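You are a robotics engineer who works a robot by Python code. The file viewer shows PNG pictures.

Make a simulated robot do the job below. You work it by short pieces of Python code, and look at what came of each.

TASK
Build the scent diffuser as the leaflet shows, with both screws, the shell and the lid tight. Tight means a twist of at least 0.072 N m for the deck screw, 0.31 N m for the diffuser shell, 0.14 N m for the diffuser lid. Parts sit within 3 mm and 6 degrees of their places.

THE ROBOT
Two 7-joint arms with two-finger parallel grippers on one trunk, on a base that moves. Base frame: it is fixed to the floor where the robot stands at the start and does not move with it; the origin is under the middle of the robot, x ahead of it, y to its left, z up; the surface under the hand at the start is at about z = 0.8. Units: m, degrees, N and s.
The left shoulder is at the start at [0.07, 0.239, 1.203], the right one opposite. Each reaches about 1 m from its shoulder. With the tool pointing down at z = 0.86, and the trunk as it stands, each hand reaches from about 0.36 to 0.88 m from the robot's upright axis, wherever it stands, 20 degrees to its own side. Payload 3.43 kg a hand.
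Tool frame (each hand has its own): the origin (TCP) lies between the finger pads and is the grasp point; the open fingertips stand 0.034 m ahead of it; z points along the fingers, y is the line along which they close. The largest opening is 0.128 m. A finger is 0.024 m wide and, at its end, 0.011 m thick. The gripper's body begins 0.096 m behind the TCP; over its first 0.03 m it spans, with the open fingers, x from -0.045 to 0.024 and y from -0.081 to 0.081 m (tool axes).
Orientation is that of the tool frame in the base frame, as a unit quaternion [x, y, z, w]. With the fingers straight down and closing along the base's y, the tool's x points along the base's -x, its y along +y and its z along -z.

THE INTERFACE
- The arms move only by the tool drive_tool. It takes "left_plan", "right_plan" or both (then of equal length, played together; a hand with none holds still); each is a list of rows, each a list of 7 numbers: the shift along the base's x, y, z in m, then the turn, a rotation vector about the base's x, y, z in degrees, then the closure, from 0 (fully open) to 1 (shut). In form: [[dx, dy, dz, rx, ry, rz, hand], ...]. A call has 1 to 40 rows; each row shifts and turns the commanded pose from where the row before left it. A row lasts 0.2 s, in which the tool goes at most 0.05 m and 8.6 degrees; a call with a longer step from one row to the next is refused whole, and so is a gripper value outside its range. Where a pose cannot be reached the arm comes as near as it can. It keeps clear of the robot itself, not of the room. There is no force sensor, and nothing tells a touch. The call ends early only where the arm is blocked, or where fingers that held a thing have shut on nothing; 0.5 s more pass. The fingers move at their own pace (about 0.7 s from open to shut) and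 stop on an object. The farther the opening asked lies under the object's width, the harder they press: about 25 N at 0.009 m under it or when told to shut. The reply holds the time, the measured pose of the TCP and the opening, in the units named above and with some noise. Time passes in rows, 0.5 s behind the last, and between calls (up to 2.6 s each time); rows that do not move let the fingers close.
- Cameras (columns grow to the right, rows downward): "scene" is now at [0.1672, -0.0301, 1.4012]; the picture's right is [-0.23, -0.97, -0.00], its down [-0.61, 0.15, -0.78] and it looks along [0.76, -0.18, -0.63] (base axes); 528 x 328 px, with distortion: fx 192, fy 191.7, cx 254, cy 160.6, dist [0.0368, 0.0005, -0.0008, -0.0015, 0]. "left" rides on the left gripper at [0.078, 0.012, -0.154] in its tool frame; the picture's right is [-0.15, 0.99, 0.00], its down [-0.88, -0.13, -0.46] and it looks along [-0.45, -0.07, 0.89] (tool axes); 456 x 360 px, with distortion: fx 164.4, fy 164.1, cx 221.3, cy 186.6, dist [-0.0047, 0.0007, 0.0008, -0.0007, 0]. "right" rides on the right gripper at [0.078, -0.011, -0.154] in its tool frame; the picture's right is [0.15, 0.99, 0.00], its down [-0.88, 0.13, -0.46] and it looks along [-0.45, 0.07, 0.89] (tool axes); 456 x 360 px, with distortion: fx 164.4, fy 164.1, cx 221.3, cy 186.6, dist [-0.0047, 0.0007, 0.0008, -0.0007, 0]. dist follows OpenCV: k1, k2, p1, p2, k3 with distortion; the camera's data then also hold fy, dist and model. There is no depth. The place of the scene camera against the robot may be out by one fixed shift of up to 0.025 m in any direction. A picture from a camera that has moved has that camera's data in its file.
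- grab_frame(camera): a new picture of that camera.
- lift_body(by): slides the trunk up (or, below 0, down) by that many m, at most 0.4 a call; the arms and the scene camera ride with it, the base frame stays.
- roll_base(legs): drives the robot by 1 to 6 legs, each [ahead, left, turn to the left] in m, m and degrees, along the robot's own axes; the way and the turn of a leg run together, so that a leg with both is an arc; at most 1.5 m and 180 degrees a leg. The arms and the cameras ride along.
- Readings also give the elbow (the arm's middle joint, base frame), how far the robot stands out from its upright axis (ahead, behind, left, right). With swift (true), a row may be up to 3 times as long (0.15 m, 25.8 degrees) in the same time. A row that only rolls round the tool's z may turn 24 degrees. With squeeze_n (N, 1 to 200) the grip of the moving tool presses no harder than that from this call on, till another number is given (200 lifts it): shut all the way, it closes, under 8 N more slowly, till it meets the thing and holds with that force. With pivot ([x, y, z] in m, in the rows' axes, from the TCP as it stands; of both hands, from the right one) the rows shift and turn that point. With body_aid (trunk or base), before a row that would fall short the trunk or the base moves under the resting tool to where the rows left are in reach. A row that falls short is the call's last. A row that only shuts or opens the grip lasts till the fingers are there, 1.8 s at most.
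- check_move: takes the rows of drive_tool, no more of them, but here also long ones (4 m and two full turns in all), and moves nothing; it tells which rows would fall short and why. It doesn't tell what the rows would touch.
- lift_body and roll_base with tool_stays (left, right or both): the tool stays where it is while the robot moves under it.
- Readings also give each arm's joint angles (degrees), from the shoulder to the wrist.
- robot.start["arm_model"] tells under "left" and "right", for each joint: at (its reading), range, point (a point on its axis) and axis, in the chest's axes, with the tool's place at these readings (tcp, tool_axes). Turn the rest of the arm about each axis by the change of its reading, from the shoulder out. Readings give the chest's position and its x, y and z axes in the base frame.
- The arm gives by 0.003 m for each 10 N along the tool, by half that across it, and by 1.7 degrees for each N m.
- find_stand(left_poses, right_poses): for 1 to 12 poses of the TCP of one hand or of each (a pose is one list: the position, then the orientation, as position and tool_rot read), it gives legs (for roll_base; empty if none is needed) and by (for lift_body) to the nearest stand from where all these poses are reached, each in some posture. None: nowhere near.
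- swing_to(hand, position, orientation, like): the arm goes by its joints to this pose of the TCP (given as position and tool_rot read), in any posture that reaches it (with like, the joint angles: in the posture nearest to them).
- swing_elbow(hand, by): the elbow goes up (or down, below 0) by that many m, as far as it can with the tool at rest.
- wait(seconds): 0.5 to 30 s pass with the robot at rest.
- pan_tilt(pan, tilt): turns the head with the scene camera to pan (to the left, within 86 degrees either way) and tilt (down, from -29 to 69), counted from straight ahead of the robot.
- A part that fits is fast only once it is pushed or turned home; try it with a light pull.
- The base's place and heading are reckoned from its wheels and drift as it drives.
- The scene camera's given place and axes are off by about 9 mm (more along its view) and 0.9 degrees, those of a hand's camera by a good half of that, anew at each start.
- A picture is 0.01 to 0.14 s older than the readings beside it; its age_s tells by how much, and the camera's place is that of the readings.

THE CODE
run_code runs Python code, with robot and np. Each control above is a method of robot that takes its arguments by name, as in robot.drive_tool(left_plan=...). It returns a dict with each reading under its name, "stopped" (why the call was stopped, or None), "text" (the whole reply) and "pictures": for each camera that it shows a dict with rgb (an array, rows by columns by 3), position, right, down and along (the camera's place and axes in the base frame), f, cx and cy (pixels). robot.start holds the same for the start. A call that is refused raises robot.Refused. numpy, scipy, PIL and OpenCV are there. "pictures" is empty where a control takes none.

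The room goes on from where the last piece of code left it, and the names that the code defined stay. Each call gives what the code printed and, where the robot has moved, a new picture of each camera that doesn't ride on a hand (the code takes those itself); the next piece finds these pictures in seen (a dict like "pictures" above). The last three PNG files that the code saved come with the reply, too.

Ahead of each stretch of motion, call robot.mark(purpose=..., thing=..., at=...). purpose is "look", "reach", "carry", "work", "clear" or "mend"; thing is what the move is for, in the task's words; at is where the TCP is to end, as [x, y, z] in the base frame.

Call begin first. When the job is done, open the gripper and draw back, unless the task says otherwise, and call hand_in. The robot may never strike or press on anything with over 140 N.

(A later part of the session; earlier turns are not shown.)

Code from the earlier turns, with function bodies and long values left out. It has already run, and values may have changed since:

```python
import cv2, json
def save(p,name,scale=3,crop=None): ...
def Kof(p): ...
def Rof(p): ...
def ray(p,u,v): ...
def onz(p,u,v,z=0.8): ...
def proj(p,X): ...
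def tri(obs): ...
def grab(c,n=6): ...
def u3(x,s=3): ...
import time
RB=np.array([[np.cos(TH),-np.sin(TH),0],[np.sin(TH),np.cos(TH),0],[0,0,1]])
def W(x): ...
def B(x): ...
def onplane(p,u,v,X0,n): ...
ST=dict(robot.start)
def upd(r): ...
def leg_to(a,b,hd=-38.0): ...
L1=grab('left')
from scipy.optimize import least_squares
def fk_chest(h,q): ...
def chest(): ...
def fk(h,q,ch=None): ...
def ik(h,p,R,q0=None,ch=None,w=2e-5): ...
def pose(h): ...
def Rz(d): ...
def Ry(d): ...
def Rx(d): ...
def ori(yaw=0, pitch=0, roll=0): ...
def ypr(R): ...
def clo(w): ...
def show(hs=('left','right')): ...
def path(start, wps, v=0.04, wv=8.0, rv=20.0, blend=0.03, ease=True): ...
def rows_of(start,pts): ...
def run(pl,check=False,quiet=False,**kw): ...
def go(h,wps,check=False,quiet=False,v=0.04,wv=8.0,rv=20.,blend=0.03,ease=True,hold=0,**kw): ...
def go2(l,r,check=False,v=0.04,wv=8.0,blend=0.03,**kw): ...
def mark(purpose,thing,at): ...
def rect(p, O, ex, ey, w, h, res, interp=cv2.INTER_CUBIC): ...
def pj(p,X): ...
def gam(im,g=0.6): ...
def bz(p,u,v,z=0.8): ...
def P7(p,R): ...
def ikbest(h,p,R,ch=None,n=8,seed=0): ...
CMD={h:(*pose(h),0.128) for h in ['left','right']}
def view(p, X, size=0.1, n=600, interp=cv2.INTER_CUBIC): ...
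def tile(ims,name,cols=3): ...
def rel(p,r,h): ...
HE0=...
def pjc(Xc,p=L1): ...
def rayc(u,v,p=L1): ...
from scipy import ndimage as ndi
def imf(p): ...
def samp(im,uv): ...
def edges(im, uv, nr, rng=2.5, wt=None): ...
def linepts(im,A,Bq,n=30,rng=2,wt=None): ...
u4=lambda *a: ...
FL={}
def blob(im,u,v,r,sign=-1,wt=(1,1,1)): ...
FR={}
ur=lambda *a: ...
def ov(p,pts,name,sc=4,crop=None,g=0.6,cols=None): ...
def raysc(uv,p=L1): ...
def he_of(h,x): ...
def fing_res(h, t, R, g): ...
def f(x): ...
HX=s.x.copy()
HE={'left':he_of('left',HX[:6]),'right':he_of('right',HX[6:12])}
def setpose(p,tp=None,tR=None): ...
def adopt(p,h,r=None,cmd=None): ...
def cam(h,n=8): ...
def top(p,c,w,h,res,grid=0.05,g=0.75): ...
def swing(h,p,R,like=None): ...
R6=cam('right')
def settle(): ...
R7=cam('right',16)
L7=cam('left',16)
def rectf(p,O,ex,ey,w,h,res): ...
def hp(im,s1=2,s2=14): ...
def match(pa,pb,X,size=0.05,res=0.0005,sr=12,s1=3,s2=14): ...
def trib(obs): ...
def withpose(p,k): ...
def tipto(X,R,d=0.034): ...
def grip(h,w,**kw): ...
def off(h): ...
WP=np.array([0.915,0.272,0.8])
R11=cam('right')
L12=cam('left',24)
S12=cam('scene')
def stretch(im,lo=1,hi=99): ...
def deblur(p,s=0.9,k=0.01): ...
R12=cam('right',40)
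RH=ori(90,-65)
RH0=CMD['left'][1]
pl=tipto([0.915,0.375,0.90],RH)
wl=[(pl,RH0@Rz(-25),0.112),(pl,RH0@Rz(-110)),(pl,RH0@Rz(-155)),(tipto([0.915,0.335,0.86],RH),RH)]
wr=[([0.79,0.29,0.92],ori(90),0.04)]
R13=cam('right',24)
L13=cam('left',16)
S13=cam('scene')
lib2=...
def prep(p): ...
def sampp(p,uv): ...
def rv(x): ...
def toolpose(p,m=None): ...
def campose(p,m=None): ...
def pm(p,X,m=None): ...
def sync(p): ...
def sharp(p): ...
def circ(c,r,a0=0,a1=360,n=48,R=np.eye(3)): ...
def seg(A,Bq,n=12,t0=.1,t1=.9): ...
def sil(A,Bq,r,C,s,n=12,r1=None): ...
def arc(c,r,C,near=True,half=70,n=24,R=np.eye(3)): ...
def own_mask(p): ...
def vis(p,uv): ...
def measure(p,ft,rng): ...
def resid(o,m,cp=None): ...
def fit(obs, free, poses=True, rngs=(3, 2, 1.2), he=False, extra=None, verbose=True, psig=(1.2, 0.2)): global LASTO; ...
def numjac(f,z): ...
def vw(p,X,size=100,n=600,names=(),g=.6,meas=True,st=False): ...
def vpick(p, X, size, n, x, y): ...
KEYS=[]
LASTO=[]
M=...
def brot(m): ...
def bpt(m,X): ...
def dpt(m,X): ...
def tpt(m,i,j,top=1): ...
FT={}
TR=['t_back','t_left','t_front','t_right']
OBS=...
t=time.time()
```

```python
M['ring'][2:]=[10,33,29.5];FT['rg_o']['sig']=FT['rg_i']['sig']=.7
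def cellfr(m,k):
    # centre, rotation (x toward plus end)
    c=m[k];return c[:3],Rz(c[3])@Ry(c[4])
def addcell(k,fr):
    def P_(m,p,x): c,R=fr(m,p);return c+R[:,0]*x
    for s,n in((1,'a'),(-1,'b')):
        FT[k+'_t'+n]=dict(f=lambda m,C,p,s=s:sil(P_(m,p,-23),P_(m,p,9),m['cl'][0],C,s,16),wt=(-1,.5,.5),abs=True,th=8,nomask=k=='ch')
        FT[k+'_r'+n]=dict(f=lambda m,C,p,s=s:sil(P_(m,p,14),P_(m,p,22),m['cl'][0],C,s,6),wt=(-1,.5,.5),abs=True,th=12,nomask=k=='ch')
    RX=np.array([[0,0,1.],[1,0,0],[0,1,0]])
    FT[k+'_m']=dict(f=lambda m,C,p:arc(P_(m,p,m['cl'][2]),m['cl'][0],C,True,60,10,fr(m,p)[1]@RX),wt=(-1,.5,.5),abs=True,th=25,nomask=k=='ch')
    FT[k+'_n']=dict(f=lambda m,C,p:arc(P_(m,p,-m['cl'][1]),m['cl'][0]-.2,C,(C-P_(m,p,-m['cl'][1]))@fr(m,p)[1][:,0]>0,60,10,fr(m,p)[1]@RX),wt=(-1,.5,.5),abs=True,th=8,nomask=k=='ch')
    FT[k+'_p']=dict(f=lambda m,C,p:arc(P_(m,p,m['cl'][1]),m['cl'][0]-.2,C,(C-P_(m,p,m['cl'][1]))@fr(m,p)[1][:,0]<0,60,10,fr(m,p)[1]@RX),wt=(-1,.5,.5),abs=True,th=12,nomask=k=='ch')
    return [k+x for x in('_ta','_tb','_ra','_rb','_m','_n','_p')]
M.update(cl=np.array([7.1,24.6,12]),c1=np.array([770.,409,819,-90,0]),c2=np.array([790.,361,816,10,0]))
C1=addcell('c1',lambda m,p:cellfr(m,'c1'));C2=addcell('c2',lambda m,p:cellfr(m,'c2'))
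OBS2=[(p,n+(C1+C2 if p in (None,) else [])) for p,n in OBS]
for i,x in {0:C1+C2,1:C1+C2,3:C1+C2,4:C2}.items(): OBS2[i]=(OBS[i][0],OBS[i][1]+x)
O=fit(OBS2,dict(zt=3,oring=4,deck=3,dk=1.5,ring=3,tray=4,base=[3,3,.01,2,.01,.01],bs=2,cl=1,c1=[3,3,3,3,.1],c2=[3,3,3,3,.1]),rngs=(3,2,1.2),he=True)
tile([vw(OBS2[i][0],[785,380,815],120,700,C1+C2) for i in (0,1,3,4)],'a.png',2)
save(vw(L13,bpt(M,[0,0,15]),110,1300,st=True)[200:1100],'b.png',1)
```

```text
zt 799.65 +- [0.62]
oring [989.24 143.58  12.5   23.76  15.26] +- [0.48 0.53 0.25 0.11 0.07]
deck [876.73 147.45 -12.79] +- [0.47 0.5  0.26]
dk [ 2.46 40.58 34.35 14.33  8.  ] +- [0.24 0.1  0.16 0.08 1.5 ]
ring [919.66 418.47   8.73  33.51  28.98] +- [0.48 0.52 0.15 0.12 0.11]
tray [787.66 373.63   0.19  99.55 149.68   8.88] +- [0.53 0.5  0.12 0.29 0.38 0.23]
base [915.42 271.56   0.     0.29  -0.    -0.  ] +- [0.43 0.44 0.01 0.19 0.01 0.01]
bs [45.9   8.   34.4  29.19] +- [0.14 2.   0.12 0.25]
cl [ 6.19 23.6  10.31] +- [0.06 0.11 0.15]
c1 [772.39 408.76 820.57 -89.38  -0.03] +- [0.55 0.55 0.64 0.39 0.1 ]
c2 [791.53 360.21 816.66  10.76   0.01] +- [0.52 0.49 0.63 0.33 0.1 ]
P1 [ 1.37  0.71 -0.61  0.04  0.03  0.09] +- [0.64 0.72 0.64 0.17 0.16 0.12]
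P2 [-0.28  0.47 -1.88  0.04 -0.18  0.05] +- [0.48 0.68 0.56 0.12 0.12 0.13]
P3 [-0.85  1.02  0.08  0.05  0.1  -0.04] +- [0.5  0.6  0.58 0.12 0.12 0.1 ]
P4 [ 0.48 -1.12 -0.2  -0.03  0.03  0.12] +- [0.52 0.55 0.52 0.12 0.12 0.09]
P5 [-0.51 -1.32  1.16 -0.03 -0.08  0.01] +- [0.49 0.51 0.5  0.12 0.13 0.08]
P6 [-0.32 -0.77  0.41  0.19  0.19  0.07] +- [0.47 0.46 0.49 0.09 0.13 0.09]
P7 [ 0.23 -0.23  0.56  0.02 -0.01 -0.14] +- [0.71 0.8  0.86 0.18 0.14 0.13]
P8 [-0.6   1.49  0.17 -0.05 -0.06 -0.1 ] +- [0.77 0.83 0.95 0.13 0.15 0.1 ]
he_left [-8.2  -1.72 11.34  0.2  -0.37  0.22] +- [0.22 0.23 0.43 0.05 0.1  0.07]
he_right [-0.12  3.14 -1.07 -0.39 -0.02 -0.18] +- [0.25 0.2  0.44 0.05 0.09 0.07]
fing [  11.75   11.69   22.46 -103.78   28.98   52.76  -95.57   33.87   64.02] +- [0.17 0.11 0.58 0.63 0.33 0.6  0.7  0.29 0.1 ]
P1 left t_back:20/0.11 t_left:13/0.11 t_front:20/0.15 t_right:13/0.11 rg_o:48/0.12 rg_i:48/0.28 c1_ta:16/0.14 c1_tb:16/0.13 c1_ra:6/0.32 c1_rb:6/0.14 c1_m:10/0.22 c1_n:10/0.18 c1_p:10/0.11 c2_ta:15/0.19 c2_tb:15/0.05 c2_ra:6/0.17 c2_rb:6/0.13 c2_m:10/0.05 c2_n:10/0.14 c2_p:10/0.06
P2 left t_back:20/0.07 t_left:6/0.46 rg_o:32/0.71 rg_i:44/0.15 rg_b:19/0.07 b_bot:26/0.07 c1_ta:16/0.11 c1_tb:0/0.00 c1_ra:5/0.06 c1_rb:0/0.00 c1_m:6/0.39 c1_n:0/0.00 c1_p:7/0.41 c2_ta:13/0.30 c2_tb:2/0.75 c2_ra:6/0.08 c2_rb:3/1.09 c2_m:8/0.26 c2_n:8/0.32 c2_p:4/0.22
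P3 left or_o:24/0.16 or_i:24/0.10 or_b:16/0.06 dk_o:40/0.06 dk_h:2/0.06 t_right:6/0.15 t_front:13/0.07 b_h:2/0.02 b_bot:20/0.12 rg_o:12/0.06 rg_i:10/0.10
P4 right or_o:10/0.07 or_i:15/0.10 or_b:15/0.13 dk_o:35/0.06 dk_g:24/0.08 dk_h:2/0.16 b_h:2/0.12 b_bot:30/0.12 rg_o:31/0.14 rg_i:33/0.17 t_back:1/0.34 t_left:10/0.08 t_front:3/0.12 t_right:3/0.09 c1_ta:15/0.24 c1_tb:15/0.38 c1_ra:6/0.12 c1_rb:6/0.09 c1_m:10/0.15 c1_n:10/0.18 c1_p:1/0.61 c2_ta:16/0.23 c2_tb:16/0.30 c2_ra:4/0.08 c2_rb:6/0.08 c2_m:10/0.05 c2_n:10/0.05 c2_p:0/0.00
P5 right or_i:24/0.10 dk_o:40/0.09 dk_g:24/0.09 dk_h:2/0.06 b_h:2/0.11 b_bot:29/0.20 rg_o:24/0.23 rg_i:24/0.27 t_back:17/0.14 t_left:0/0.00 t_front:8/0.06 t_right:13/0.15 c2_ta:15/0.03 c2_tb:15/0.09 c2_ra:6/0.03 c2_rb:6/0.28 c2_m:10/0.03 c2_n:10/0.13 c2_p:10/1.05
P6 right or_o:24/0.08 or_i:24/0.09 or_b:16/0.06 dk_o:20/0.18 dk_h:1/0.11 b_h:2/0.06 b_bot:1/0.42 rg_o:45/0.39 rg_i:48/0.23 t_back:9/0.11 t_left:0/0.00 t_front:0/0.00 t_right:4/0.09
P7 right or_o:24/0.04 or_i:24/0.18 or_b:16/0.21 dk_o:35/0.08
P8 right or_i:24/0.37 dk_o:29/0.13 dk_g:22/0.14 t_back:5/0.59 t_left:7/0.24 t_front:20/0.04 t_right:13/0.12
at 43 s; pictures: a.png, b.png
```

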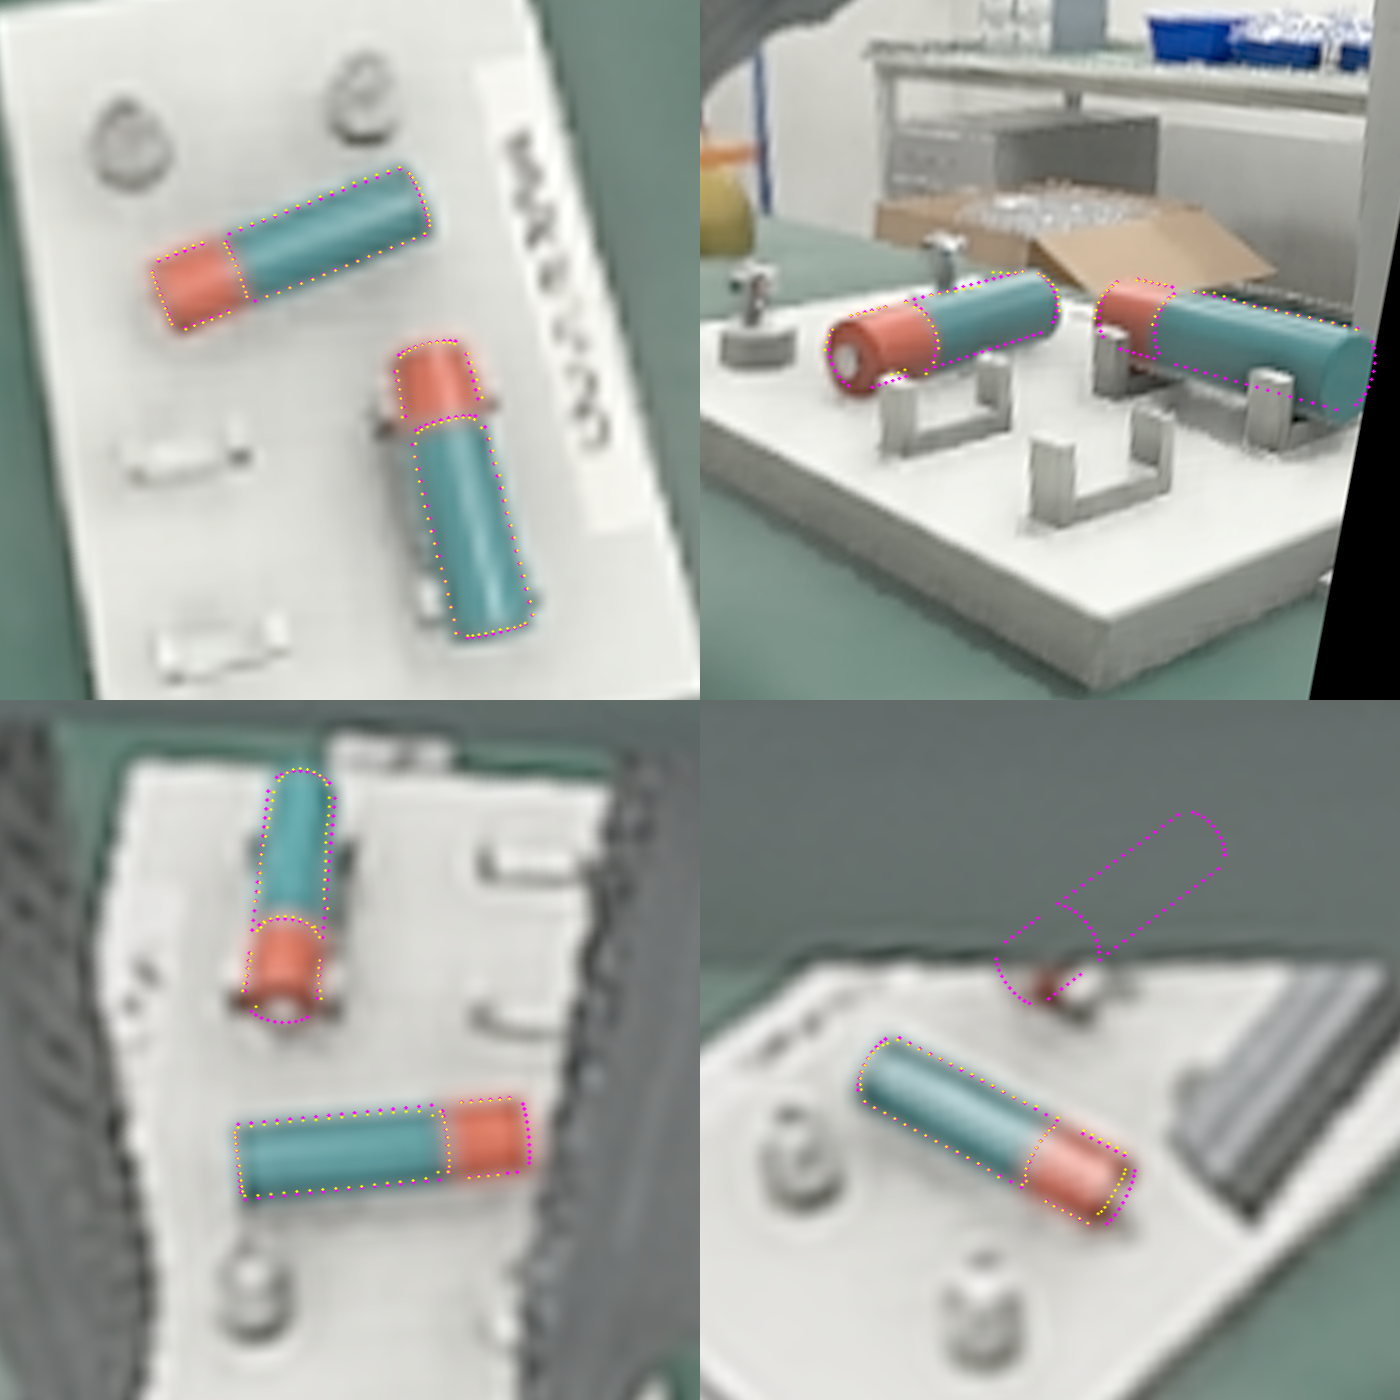

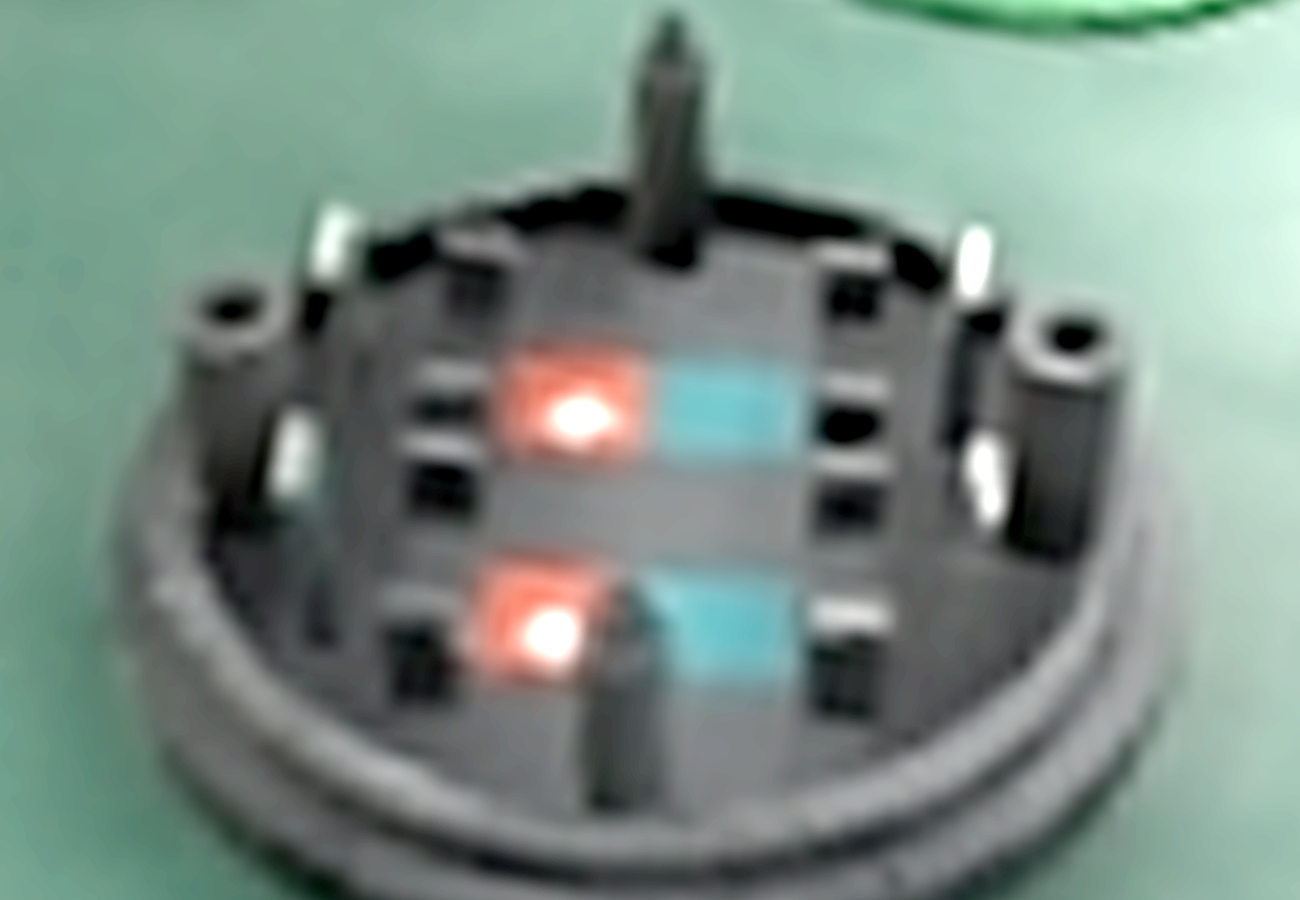

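```python
HE={h:he_of(h,M['he_'+h]) for h in HE}
def prep(p,force=False):
    if 'spl' not in p or force:
        lin=(imf(p)/255.)**2.2*255
        if p.get('hand')=='right': lin=deblur(dict(f32=lin),0.9,0.02)['f32']
        p['sharp']=(np.clip(lin/255,0,1)**(1/2.2)*255+.5).astype(np.uint8)
        p['spl']=[ndi.spline_filter(lin[...,c].astype(float)*2,3,mode='nearest') for c in range(3)]
    if 'key' not in p: KEYS.append(p); p['key']='P%d'%len(KEYS)
    M.setdefault(p['key'],np.zeros(6)); return p
for p in KEYS: prep(p,True)
for k in C1+C2:
    if not k.endswith('_m'): FT[k]['wt']=(.3,.6,.1)
FT['b_h']['th']=10;FT['b_bot']['th']=2
O=fit(OBS2,dict(zt=3,oring=4,deck=3,dk=1.5,ring=3,tray=4,base=[3,3,.01,2,.01,.01],bs=2,cl=1,c1=[3,3,3,3,.1],c2=[3,3,3,3,.1]),rngs=(2,1.2),he=True)
HE={h:he_of(h,M['he_'+h]) for h in HE}
def aim(p,X,R,tl=(0,0,0)):
    # command that brings tool point tl (mm) to map point X with true orientation R, from picture p's measured offset
    tp,tR=toolpose(p);cp,cR,_=p['cmd']
    return cp+(np.array(X,float)-R@np.array(tl,float)-tp)/1000, cR@tR.T@R
tl,Rl=aim(L13,bpt(M,[0,-3.3,3.5]),RH,(-11.7,0,34))
tr_,Rr=aim(R13,M['c1'][:3]+[0,0,22],ori(90.3),(0,0,34))
mark('reach','cell',tr_-[0,0,0.025])
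go2([(tl+[0,0.008,0.012],Rl),(tl,Rl)],[([0.772,0.33,0.92],Rr),(tr_+[0,0,0.025],Rr),(tr_,Rr,0.03)],v=0.03);settle()
print(B(ST['left_elbow']),B(ST['right_elbow']))
R14=cam('right',16);L14=cam('left',16);S14=cam('scene')
save(vw(L14,bpt(M,[0,0,15]),130,1300,['b_h','b_bot'],st=True)[100:1200],'a.png',1);save(gam(sharp(R14)['rgb']),'b.png',4,(0,0,456,260))
```

```text
zt 799.33 +- [0.63]
oring [989.19 143.18  13.5   23.26  15.87] +- [0.48 0.53 0.28 0.11 0.06]
deck [876.82 147.29 -12.77] +- [0.47 0.51 0.25]
dk [ 3.85 40.03 34.29 13.79  8.  ] +- [0.26 0.1  0.16 0.08 1.5 ]
ring [919.71 418.35   9.07  33.13  29.53] +- [0.48 0.53 0.26 0.12 0.13]
tray [787.8  373.53   0.13  98.58 148.45   9.35] +- [0.53 0.5  0.12 0.28 0.38 0.29]
base [915.46 271.32   0.     0.18  -0.    -0.  ] +- [0.43 0.44 0.01 0.19 0.01 0.01]
bs [46.29  8.   34.4  29.97] +- [0.14 2.   0.12 0.28]
cl [ 7.03 24.29 10.91] +- [0.04 0.1  0.13]
c1 [772.75 408.96 819.81 -89.78  -0.02] +- [0.55 0.54 0.64 0.36 0.1 ]
c2 [791.67 360.19 816.08  10.96   0.01] +- [0.52 0.49 0.63 0.28 0.1 ]
P1 [ 1.43  0.31 -0.93  0.02  0.    0.14] +- [0.64 0.72 0.64 0.17 0.16 0.12]
P2 [ 0.35  0.83 -1.7  -0.02 -0.02  0.06] +- [0.48 0.69 0.56 0.13 0.12 0.13]
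P3 [-0.87  1.18  0.15 -0.13  0.   -0.07] +- [0.5  0.6  0.58 0.12 0.12 0.1 ]
P4 [ 0.89 -1.33  0.2  -0.04  0.1   0.13] +- [0.52 0.54 0.51 0.12 0.11 0.09]
P5 [-0.19 -1.53  1.44 -0.07 -0.02 -0.09] +- [0.49 0.5  0.49 0.12 0.13 0.08]
P6 [-0.33 -1.03  0.53  0.05  0.13  0.02] +- [0.47 0.46 0.49 0.1  0.14 0.09]
P7 [-0.64  0.34  0.36  0.07 -0.04 -0.09] +- [0.71 0.8  0.86 0.18 0.14 0.13]
P8 [-0.67  1.43  0.31 -0.04 -0.14 -0.03] +- [0.76 0.82 0.9  0.13 0.14 0.1 ]
he_left [-8.26 -1.68 11.18  0.21 -0.33  0.22] +- [0.22 0.23 0.43 0.05 0.1  0.07]
he_right [-0.13  3.1  -1.24 -0.41 -0.01 -0.18] +- [0.25 0.2  0.44 0.05 0.09 0.07]
fing [  11.75   11.69   22.31 -103.81   29.05   52.9   -95.57   33.81   64.04] +- [0.17 0.11 0.58 0.62 0.33 0.59 0.7  0.29 0.1 ]
P1 left t_back:20/0.12 t_left:13/0.12 t_front:20/0.07 t_right:13/0.08 rg_o:48/0.10 rg_i:48/0.24 c1_ta:16/0.13 c1_tb:16/0.21 c1_ra:5/0.24 c1_rb:6/0.09 c1_m:10/0.13 c1_n:10/0.11 c1_p:10/0.09 c2_ta:16/0.10 c2_tb:16/0.07 c2_ra:6/0.09 c2_rb:6/0.04 c2_m:10/0.07 c2_n:10/0.15 c2_p:10/0.11
P2 left t_back:20/0.07 t_left:7/0.13 rg_o:38/0.69 rg_i:43/0.32 rg_b:0/0.00 b_bot:30/0.15 c1_ta:14/0.14 c1_tb:13/0.29 c1_ra:3/0.93 c1_rb:4/0.36 c1_m:5/0.11 c1_n:0/0.00 c1_p:7/0.14 c2_ta:13/0.29 c2_tb:15/0.17 c2_ra:6/0.17 c2_rb:5/0.52 c2_m:7/0.03 c2_n:10/0.09 c2_p:10/0.12
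P3 left or_o:24/0.07 or_i:24/0.11 or_b:4/0.08 dk_o:40/0.06 dk_h:2/0.04 t_right:6/0.09 t_front:13/0.08 b_h:2/0.04 b_bot:27/0.09 rg_o:12/0.11 rg_i:10/0.33
P4 right or_o:10/0.06 or_i:15/0.08 or_b:12/0.10 dk_o:35/0.06 dk_g:24/0.08 dk_h:2/0.09 b_h:2/0.07 b_bot:29/0.13 rg_o:31/0.15 rg_i:32/0.18 t_back:1/0.20 t_left:10/0.13 t_front:3/0.04 t_right:3/0.05 c1_ta:13/0.16 c1_tb:9/0.21 c1_ra:5/0.03 c1_rb:6/0.27 c1_m:10/0.11 c1_n:9/0.08 c1_p:7/0.24 c2_ta:16/0.10 c2_tb:16/0.06 c2_ra:4/0.15 c2_rb:6/0.11 c2_m:10/0.11 c2_n:10/0.04 c2_p:0/0.00
P5 right or_i:24/0.08 dk_o:40/0.06 dk_g:24/0.09 dk_h:2/0.04 b_h:2/0.08 b_bot:19/0.20 rg_o:24/0.13 rg_i:24/0.16 t_back:17/0.04 t_left:0/0.00 t_front:8/0.09 t_right:13/0.10 c2_ta:16/0.09 c2_tb:16/0.06 c2_ra:6/0.19 c2_rb:6/0.03 c2_m:10/0.10 c2_n:10/0.08 c2_p:6/0.18
P6 right or_o:24/0.09 or_i:24/0.07 or_b:14/0.39 dk_o:20/0.08 dk_h:1/0.02 b_h:2/0.04 b_bot:24/0.27 rg_o:44/0.28 rg_i:48/0.43 t_back:9/0.07 t_left:0/0.00 t_front:0/0.00 t_right:4/0.17
P7 right or_o:24/0.12 or_i:24/0.10 or_b:16/0.84 dk_o:40/0.10
P8 right or_i:24/0.12 dk_o:29/0.12 dk_g:24/0.10 t_back:5/0.15 t_left:6/0.10 t_front:20/0.04 t_right:13/0.06
left t 45.2 p [0.917  0.2931 0.828 ] ypr [ 89.64 -64.91  -0.34] w 0.112 | meas-cmd mm [ 1.  -0.  -0.4] deg [-0.2   0.04  0.15] q [64.5, 47.3, -98.5, 105.5, 138.9, -23.8, 95.4]
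right t 45.2 p [0.772  0.4094 0.8759] ypr [90.21  0.05  0.1 ] w 0.0303 | meas-cmd mm [-0.8 -1.2  0.9] deg [-0.14  0.15 -0.01] q [80.0, -7.5, -95.5, 107.2, 79.0, -88.8, 24.9]
[0.7532 0.7705 1.0632] [0.8803 0.0885 1.1292]
at 46 s; pictures: scene, a.png, b.png
```

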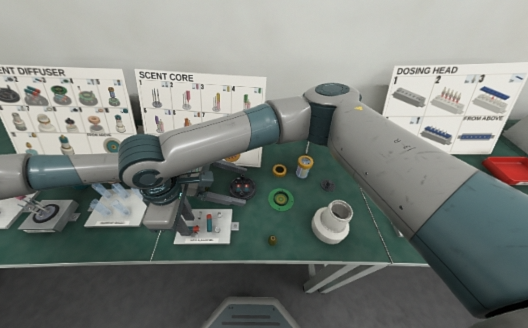

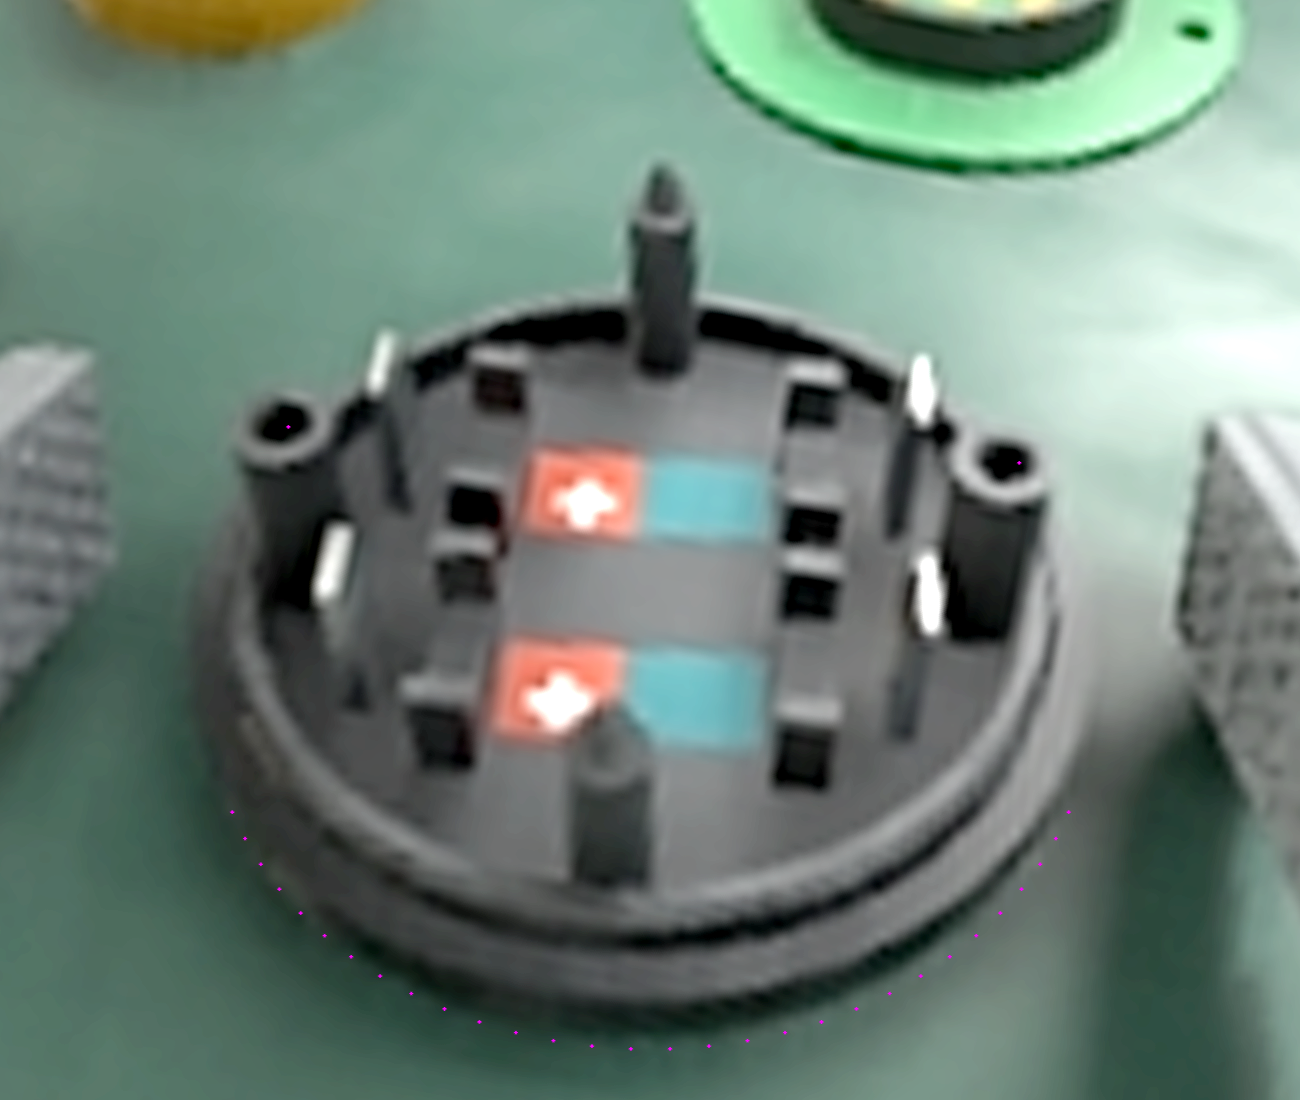

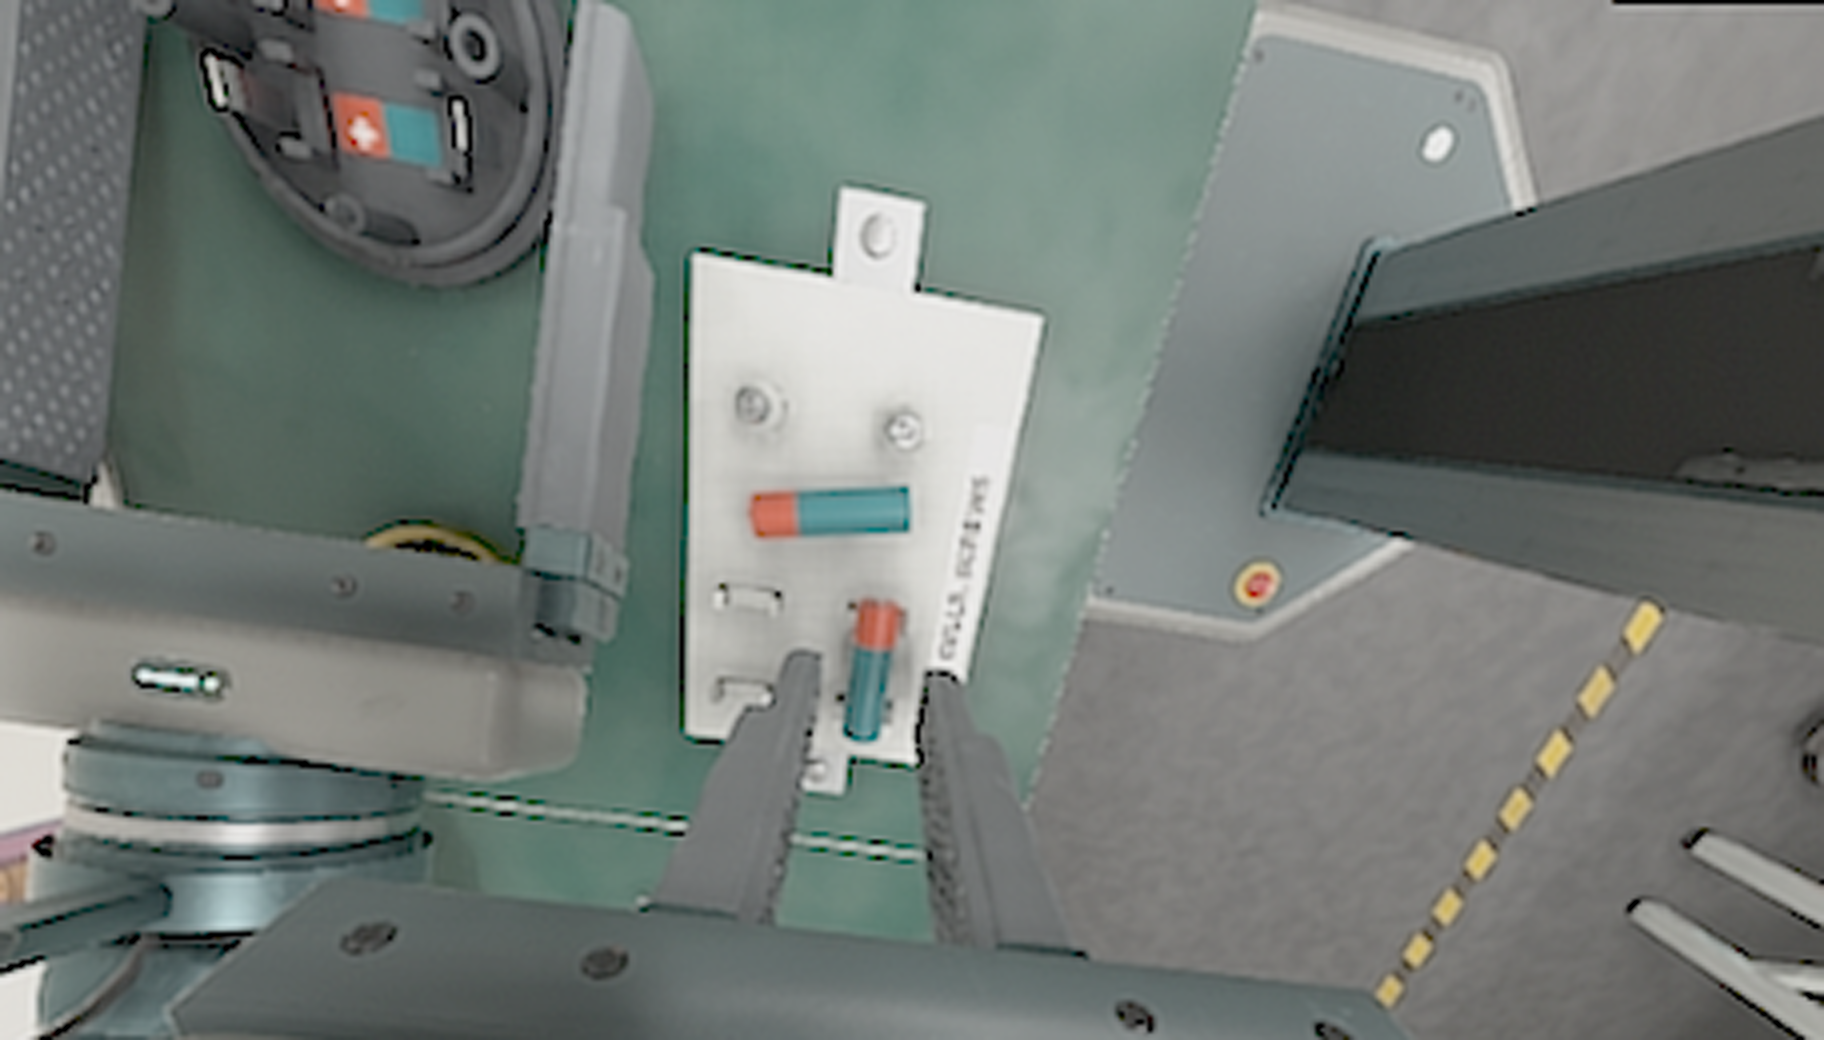

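```python
M['bl']=np.array([13.5,8.3,12.5,6.0,0.]);M['bc']=np.array([27.,-26.5,13.5,27.])
# labels on the bays' floors
BL=[]
for s,n in((1,'l'),(-1,'r')):
    for e,k in((1,'a'),(-1,'b')):
        FT['bl'+n+k]=dict(f=lambda m,C,p,s=s,e=e:seg(bpt(m,[m['bl'][4]+e*10.5,s*m['bl'][0]+e*m['bl'][3],m['bl'][1]]),bpt(m,[m['bl'][4]-e*10.5,s*m['bl'][0]+e*m['bl'][3],m['bl'][1]]),10,*((.6,1) if e>0 else (0,.4))),wt=(0,-1,-1),th=6);BL.append('bl'+n+k)
        FT['bl'+n+k+'e']=dict(f=lambda m,C,p,s=s,e=e:seg(bpt(m,[m['bl'][4]+e*m['bl'][2],s*m['bl'][0]-e*4.5,m['bl'][1]]),bpt(m,[m['bl'][4]+e*m['bl'][2],s*m['bl'][0]+e*4.5,m['bl'][1]]),6,0,1),wt=(-.3,-.6,-.1),th=6);BL.append('bl'+n+k+'e')
FT['b_c']=dict(f=lambda m,C,p:bpt(m,[[m['bc'][i],s*m['bc'][2],m['bc'][3]] for i in(0,1) for s in(1,-1)]),blob=6.5,wt=(1,1,1),th=60,sig=.3)
M['bw']=np.array([39.5,13.])
FT['b_wi']=dict(f=lambda m,C,p:arc(bpt(m,[0,0,m['bw'][1]]),m['bw'][0],C,False,60,30,brot(m)),wt=(1,1,1),th=6)
FT['b_bot']['sig']=1.0;FT['or_b']['sig']=1.0
OBS3=[(p,n+(BL+['b_c','b_wi'] if any(p is q for q in(L13,R12,R13)) else [])) for p,n in OBS2[:6]]+[(L14,['or_o','or_i','dk_o','dk_h','b_h','b_c','b_wi','t_right','t_front']+BL),(R14,TR+C1+C2+BL[:4])]
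O=fit(OBS3,dict(zt=.3,oring=4,deck=3,dk=1.5,ring=3,tray=4,base=[3,3,.01,2,.01,.01],bs=2,cl=1,c1=[3,3,3,3,.1],c2=[3,3,3,3,.1],bl=1,bc=2,bw=2),rngs=(2.5,1.5,1))
for p in (L14,R14):
    tp,tR=toolpose(p);print(tp+tR@[-11.7,0,34],tp+tR@[0,0,34],ypr(tR))
tile([vw(p,bpt(M,[0,0,15]),110,800,['b_h','b_c','b_wi']+BL,st=True) for p in(L14,R12,R13,R14)],'a.png',2)
tile([vw(p,bpt(M,[0,s*35,28]),26,400,st=True) for s in(1,-1) for p in(L14,L12,R11,R14)],'b.png',4)
```

```text
zt 799.4 +- [0.28]
oring [988.99 144.02  13.3   23.13  15.83] +- [0.53 0.64 0.4  0.12 0.07]
deck [876.83 148.05 -12.74] +- [0.47 0.59 0.24]
dk [ 3.62 39.98 34.21 13.75  8.  ] +- [0.36 0.1  0.15 0.09 1.5 ]
ring [919.39 418.54   9.72  33.06  29.82] +- [0.45 0.45 0.33 0.11 0.13]
tray [787.94 373.73   0.12  98.38 148.2    9.63] +- [0.46 0.43 0.1  0.24 0.35 0.33]
base [915.39 271.92   0.     0.18  -0.    -0.  ] +- [0.43 0.45 0.01 0.14 0.01 0.01]
bs [46.11  8.   34.26 30.15] +- [0.26 2.   0.11 0.32]
cl [ 7.   24.21 10.88] +- [0.04 0.09 0.11]
c1 [773.04 409.23 820.15 -89.92  -0.01] +- [0.47 0.45 0.42 0.29 0.1 ]
c2 [791.7  360.45 816.34  10.88   0.01] +- [0.45 0.43 0.39 0.22 0.1 ]
bl [13.39  8.65 12.87  5.48  0.12] +- [0.07 0.32 0.08 0.05 0.1 ]
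bc [ 27.42 -27.19  13.59  26.35] +- [0.19 0.18 0.14 0.35]
bw [38.75 14.44] +- [0.25 0.43]
P1 [ 1.43  0.47 -1.13 -0.   -0.04  0.11] +- [0.6  0.62 0.61 0.16 0.16 0.11]
P2 [-0.05  0.3  -1.88 -0.03  0.08  0.02] +- [0.46 0.62 0.35 0.1  0.12 0.12]
P3 [-0.96  0.95 -0.   -0.    0.03 -0.05] +- [0.47 0.5  0.46 0.1  0.1  0.09]
P4 [ 0.97 -0.81 -0.2   0.04  0.08  0.13] +- [0.48 0.54 0.5  0.1  0.11 0.08]
P5 [-0.34 -1.06  0.99  0.02 -0.   -0.05] +- [0.48 0.52 0.49 0.11 0.12 0.08]
P6 [-0.71 -0.47  0.26  0.13  0.13  0.08] +- [0.5  0.46 0.38 0.09 0.12 0.09]
P9 [-1.    1.18  0.68 -0.02  0.07 -0.01] +- [0.43 0.45 0.38 0.1  0.09 0.09]
P10 [ 0.81 -0.84  0.18 -0.07 -0.16 -0.22] +- [0.49 0.47 0.5  0.16 0.15 0.09]
P1 left t_back:20/0.13 t_left:13/0.10 t_front:20/0.08 t_right:13/0.13 rg_o:48/0.13 rg_i:48/0.11 c1_ta:15/0.14 c1_tb:16/0.20 c1_ra:5/0.20 c1_rb:6/0.08 c1_m:10/0.13 c1_n:10/0.12 c1_p:10/0.05 c2_ta:16/0.12 c2_tb:16/0.08 c2_ra:6/0.09 c2_rb:6/0.04 c2_m:10/0.06 c2_n:10/0.13 c2_p:10/0.16
P2 left t_back:20/0.07 t_left:7/0.16 rg_o:44/0.29 rg_i:40/0.78 rg_b:0/0.00 b_bot:30/0.13 c1_ta:14/0.13 c1_tb:12/0.30 c1_ra:3/0.29 c1_rb:4/0.38 c1_m:5/0.16 c1_n:0/0.00 c1_p:8/0.11 c2_ta:14/0.25 c2_tb:14/0.17 c2_ra:6/0.17 c2_rb:3/0.45 c2_m:7/0.03 c2_n:10/0.08 c2_p:10/0.12
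P3 left or_o:24/0.06 or_i:24/0.10 or_b:4/0.06 dk_o:40/0.09 dk_h:2/0.03 t_right:6/0.07 t_front:12/0.08 b_h:2/0.05 b_bot:26/0.16 rg_o:12/0.13 rg_i:10/0.61 blla:10/0.07 bllae:3/0.02 bllb:10/0.07 bllbe:6/0.34 blra:10/0.06 blrae:4/0.19 blrb:10/0.06 blrbe:6/0.18 b_c:4/0.16 b_wi:27/0.16
P4 right or_o:10/0.08 or_i:15/0.05 or_b:12/0.12 dk_o:35/0.07 dk_g:24/0.07 dk_h:2/0.08 b_h:2/0.08 b_bot:29/0.15 rg_o:31/0.12 rg_i:32/0.31 t_back:1/0.19 t_left:10/0.11 t_front:3/0.03 t_right:3/0.02 c1_ta:12/0.10 c1_tb:9/0.15 c1_ra:5/0.03 c1_rb:6/0.26 c1_m:10/0.10 c1_n:8/0.13 c1_p:7/0.28 c2_ta:16/0.10 c2_tb:16/0.06 c2_ra:4/0.16 c2_rb:6/0.05 c2_m:10/0.17 c2_n:10/0.04 c2_p:0/0.00 blla:10/0.12 bllae:4/0.13 bllb:10/0.12 bllbe:6/0.09 blra:10/0.03 blrae:6/0.17 blrb:9/0.20 blrbe:6/0.07 b_c:4/0.16 b_wi:26/0.19
P5 right or_i:24/0.09 dk_o:40/0.06 dk_g:24/0.10 dk_h:2/0.04 b_h:2/0.05 b_bot:18/0.21 rg_o:24/0.13 rg_i:24/0.28 t_back:17/0.05 t_left:0/0.00 t_front:8/0.10 t_right:13/0.10 c2_ta:16/0.09 c2_tb:16/0.06 c2_ra:6/0.19 c2_rb:6/0.03 c2_m:10/0.10 c2_n:10/0.08 c2_p:6/0.18 blla:10/0.05 bllae:6/0.18 bllb:10/0.04 bllbe:6/0.06 blra:10/0.07 blrae:5/0.25 blrb:10/0.04 blrbe:6/0.02 b_c:4/0.18 b_wi:27/0.17
P6 right or_o:24/0.08 or_i:24/0.06 or_b:13/0.57 dk_o:20/0.10 dk_h:1/0.02 b_h:2/0.02 b_bot:22/0.30 rg_o:45/0.15 rg_i:48/0.44 t_back:9/0.07 t_left:0/0.00 t_front:0/0.00 t_right:4/0.24
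P9 left or_o:24/0.08 or_i:24/0.08 dk_o:40/0.08 dk_h:2/0.15 b_h:2/0.07 b_c:4/0.11 b_wi:26/0.11 t_right:6/0.06 t_front:6/0.08 blla:9/0.13 bllae:6/0.03 bllb:10/0.12 bllbe:6/0.22 blra:10/0.11 blrae:6/0.05 blrb:10/0.06 blrbe:6/0.21
P10 right t_back:20/0.08 t_left:4/0.14 t_front:14/0.08 t_right:13/0.07 c1_ta:12/0.18 c1_tb:16/0.23 c1_ra:3/0.43 c1_rb:5/0.09 c1_m:10/0.06 c1_n:10/0.08 c1_p:10/0.23 c2_ta:16/0.11 c2_tb:16/0.06 c2_ra:6/0.05 c2_rb:6/0.12 c2_m:10/0.15 c2_n:10/0.02 c2_p:10/0.15 blla:10/0.09 bllae:6/0.13 bllb:10/0.09 bllbe:6/0.55
[916.1993 268.5853 803.7701] [916.1795 263.6274 814.3676] [ 89.7713 -64.9281  -0.1834]
[772.7808 420.1688 841.9733] [772.7774 408.4688 841.9779] [89.9834 -0.0227 -0.0578]
code28:3: RuntimeWarning: invalid value encountered in divide
  a,b=np.percentile(im,[lo,hi]);return np.clip((im.astype(float)-a)/(b-a)*255,0,255).astype(np.uint8)
code28:3: RuntimeWarning: invalid value encountered in cast
  a,b=np.percentile(im,[lo,hi]);return np.clip((im.astype(float)-a)/(b-a)*255,0,255).astype(np.uint8)
at 46 s; pictures: a.png, b.png
```

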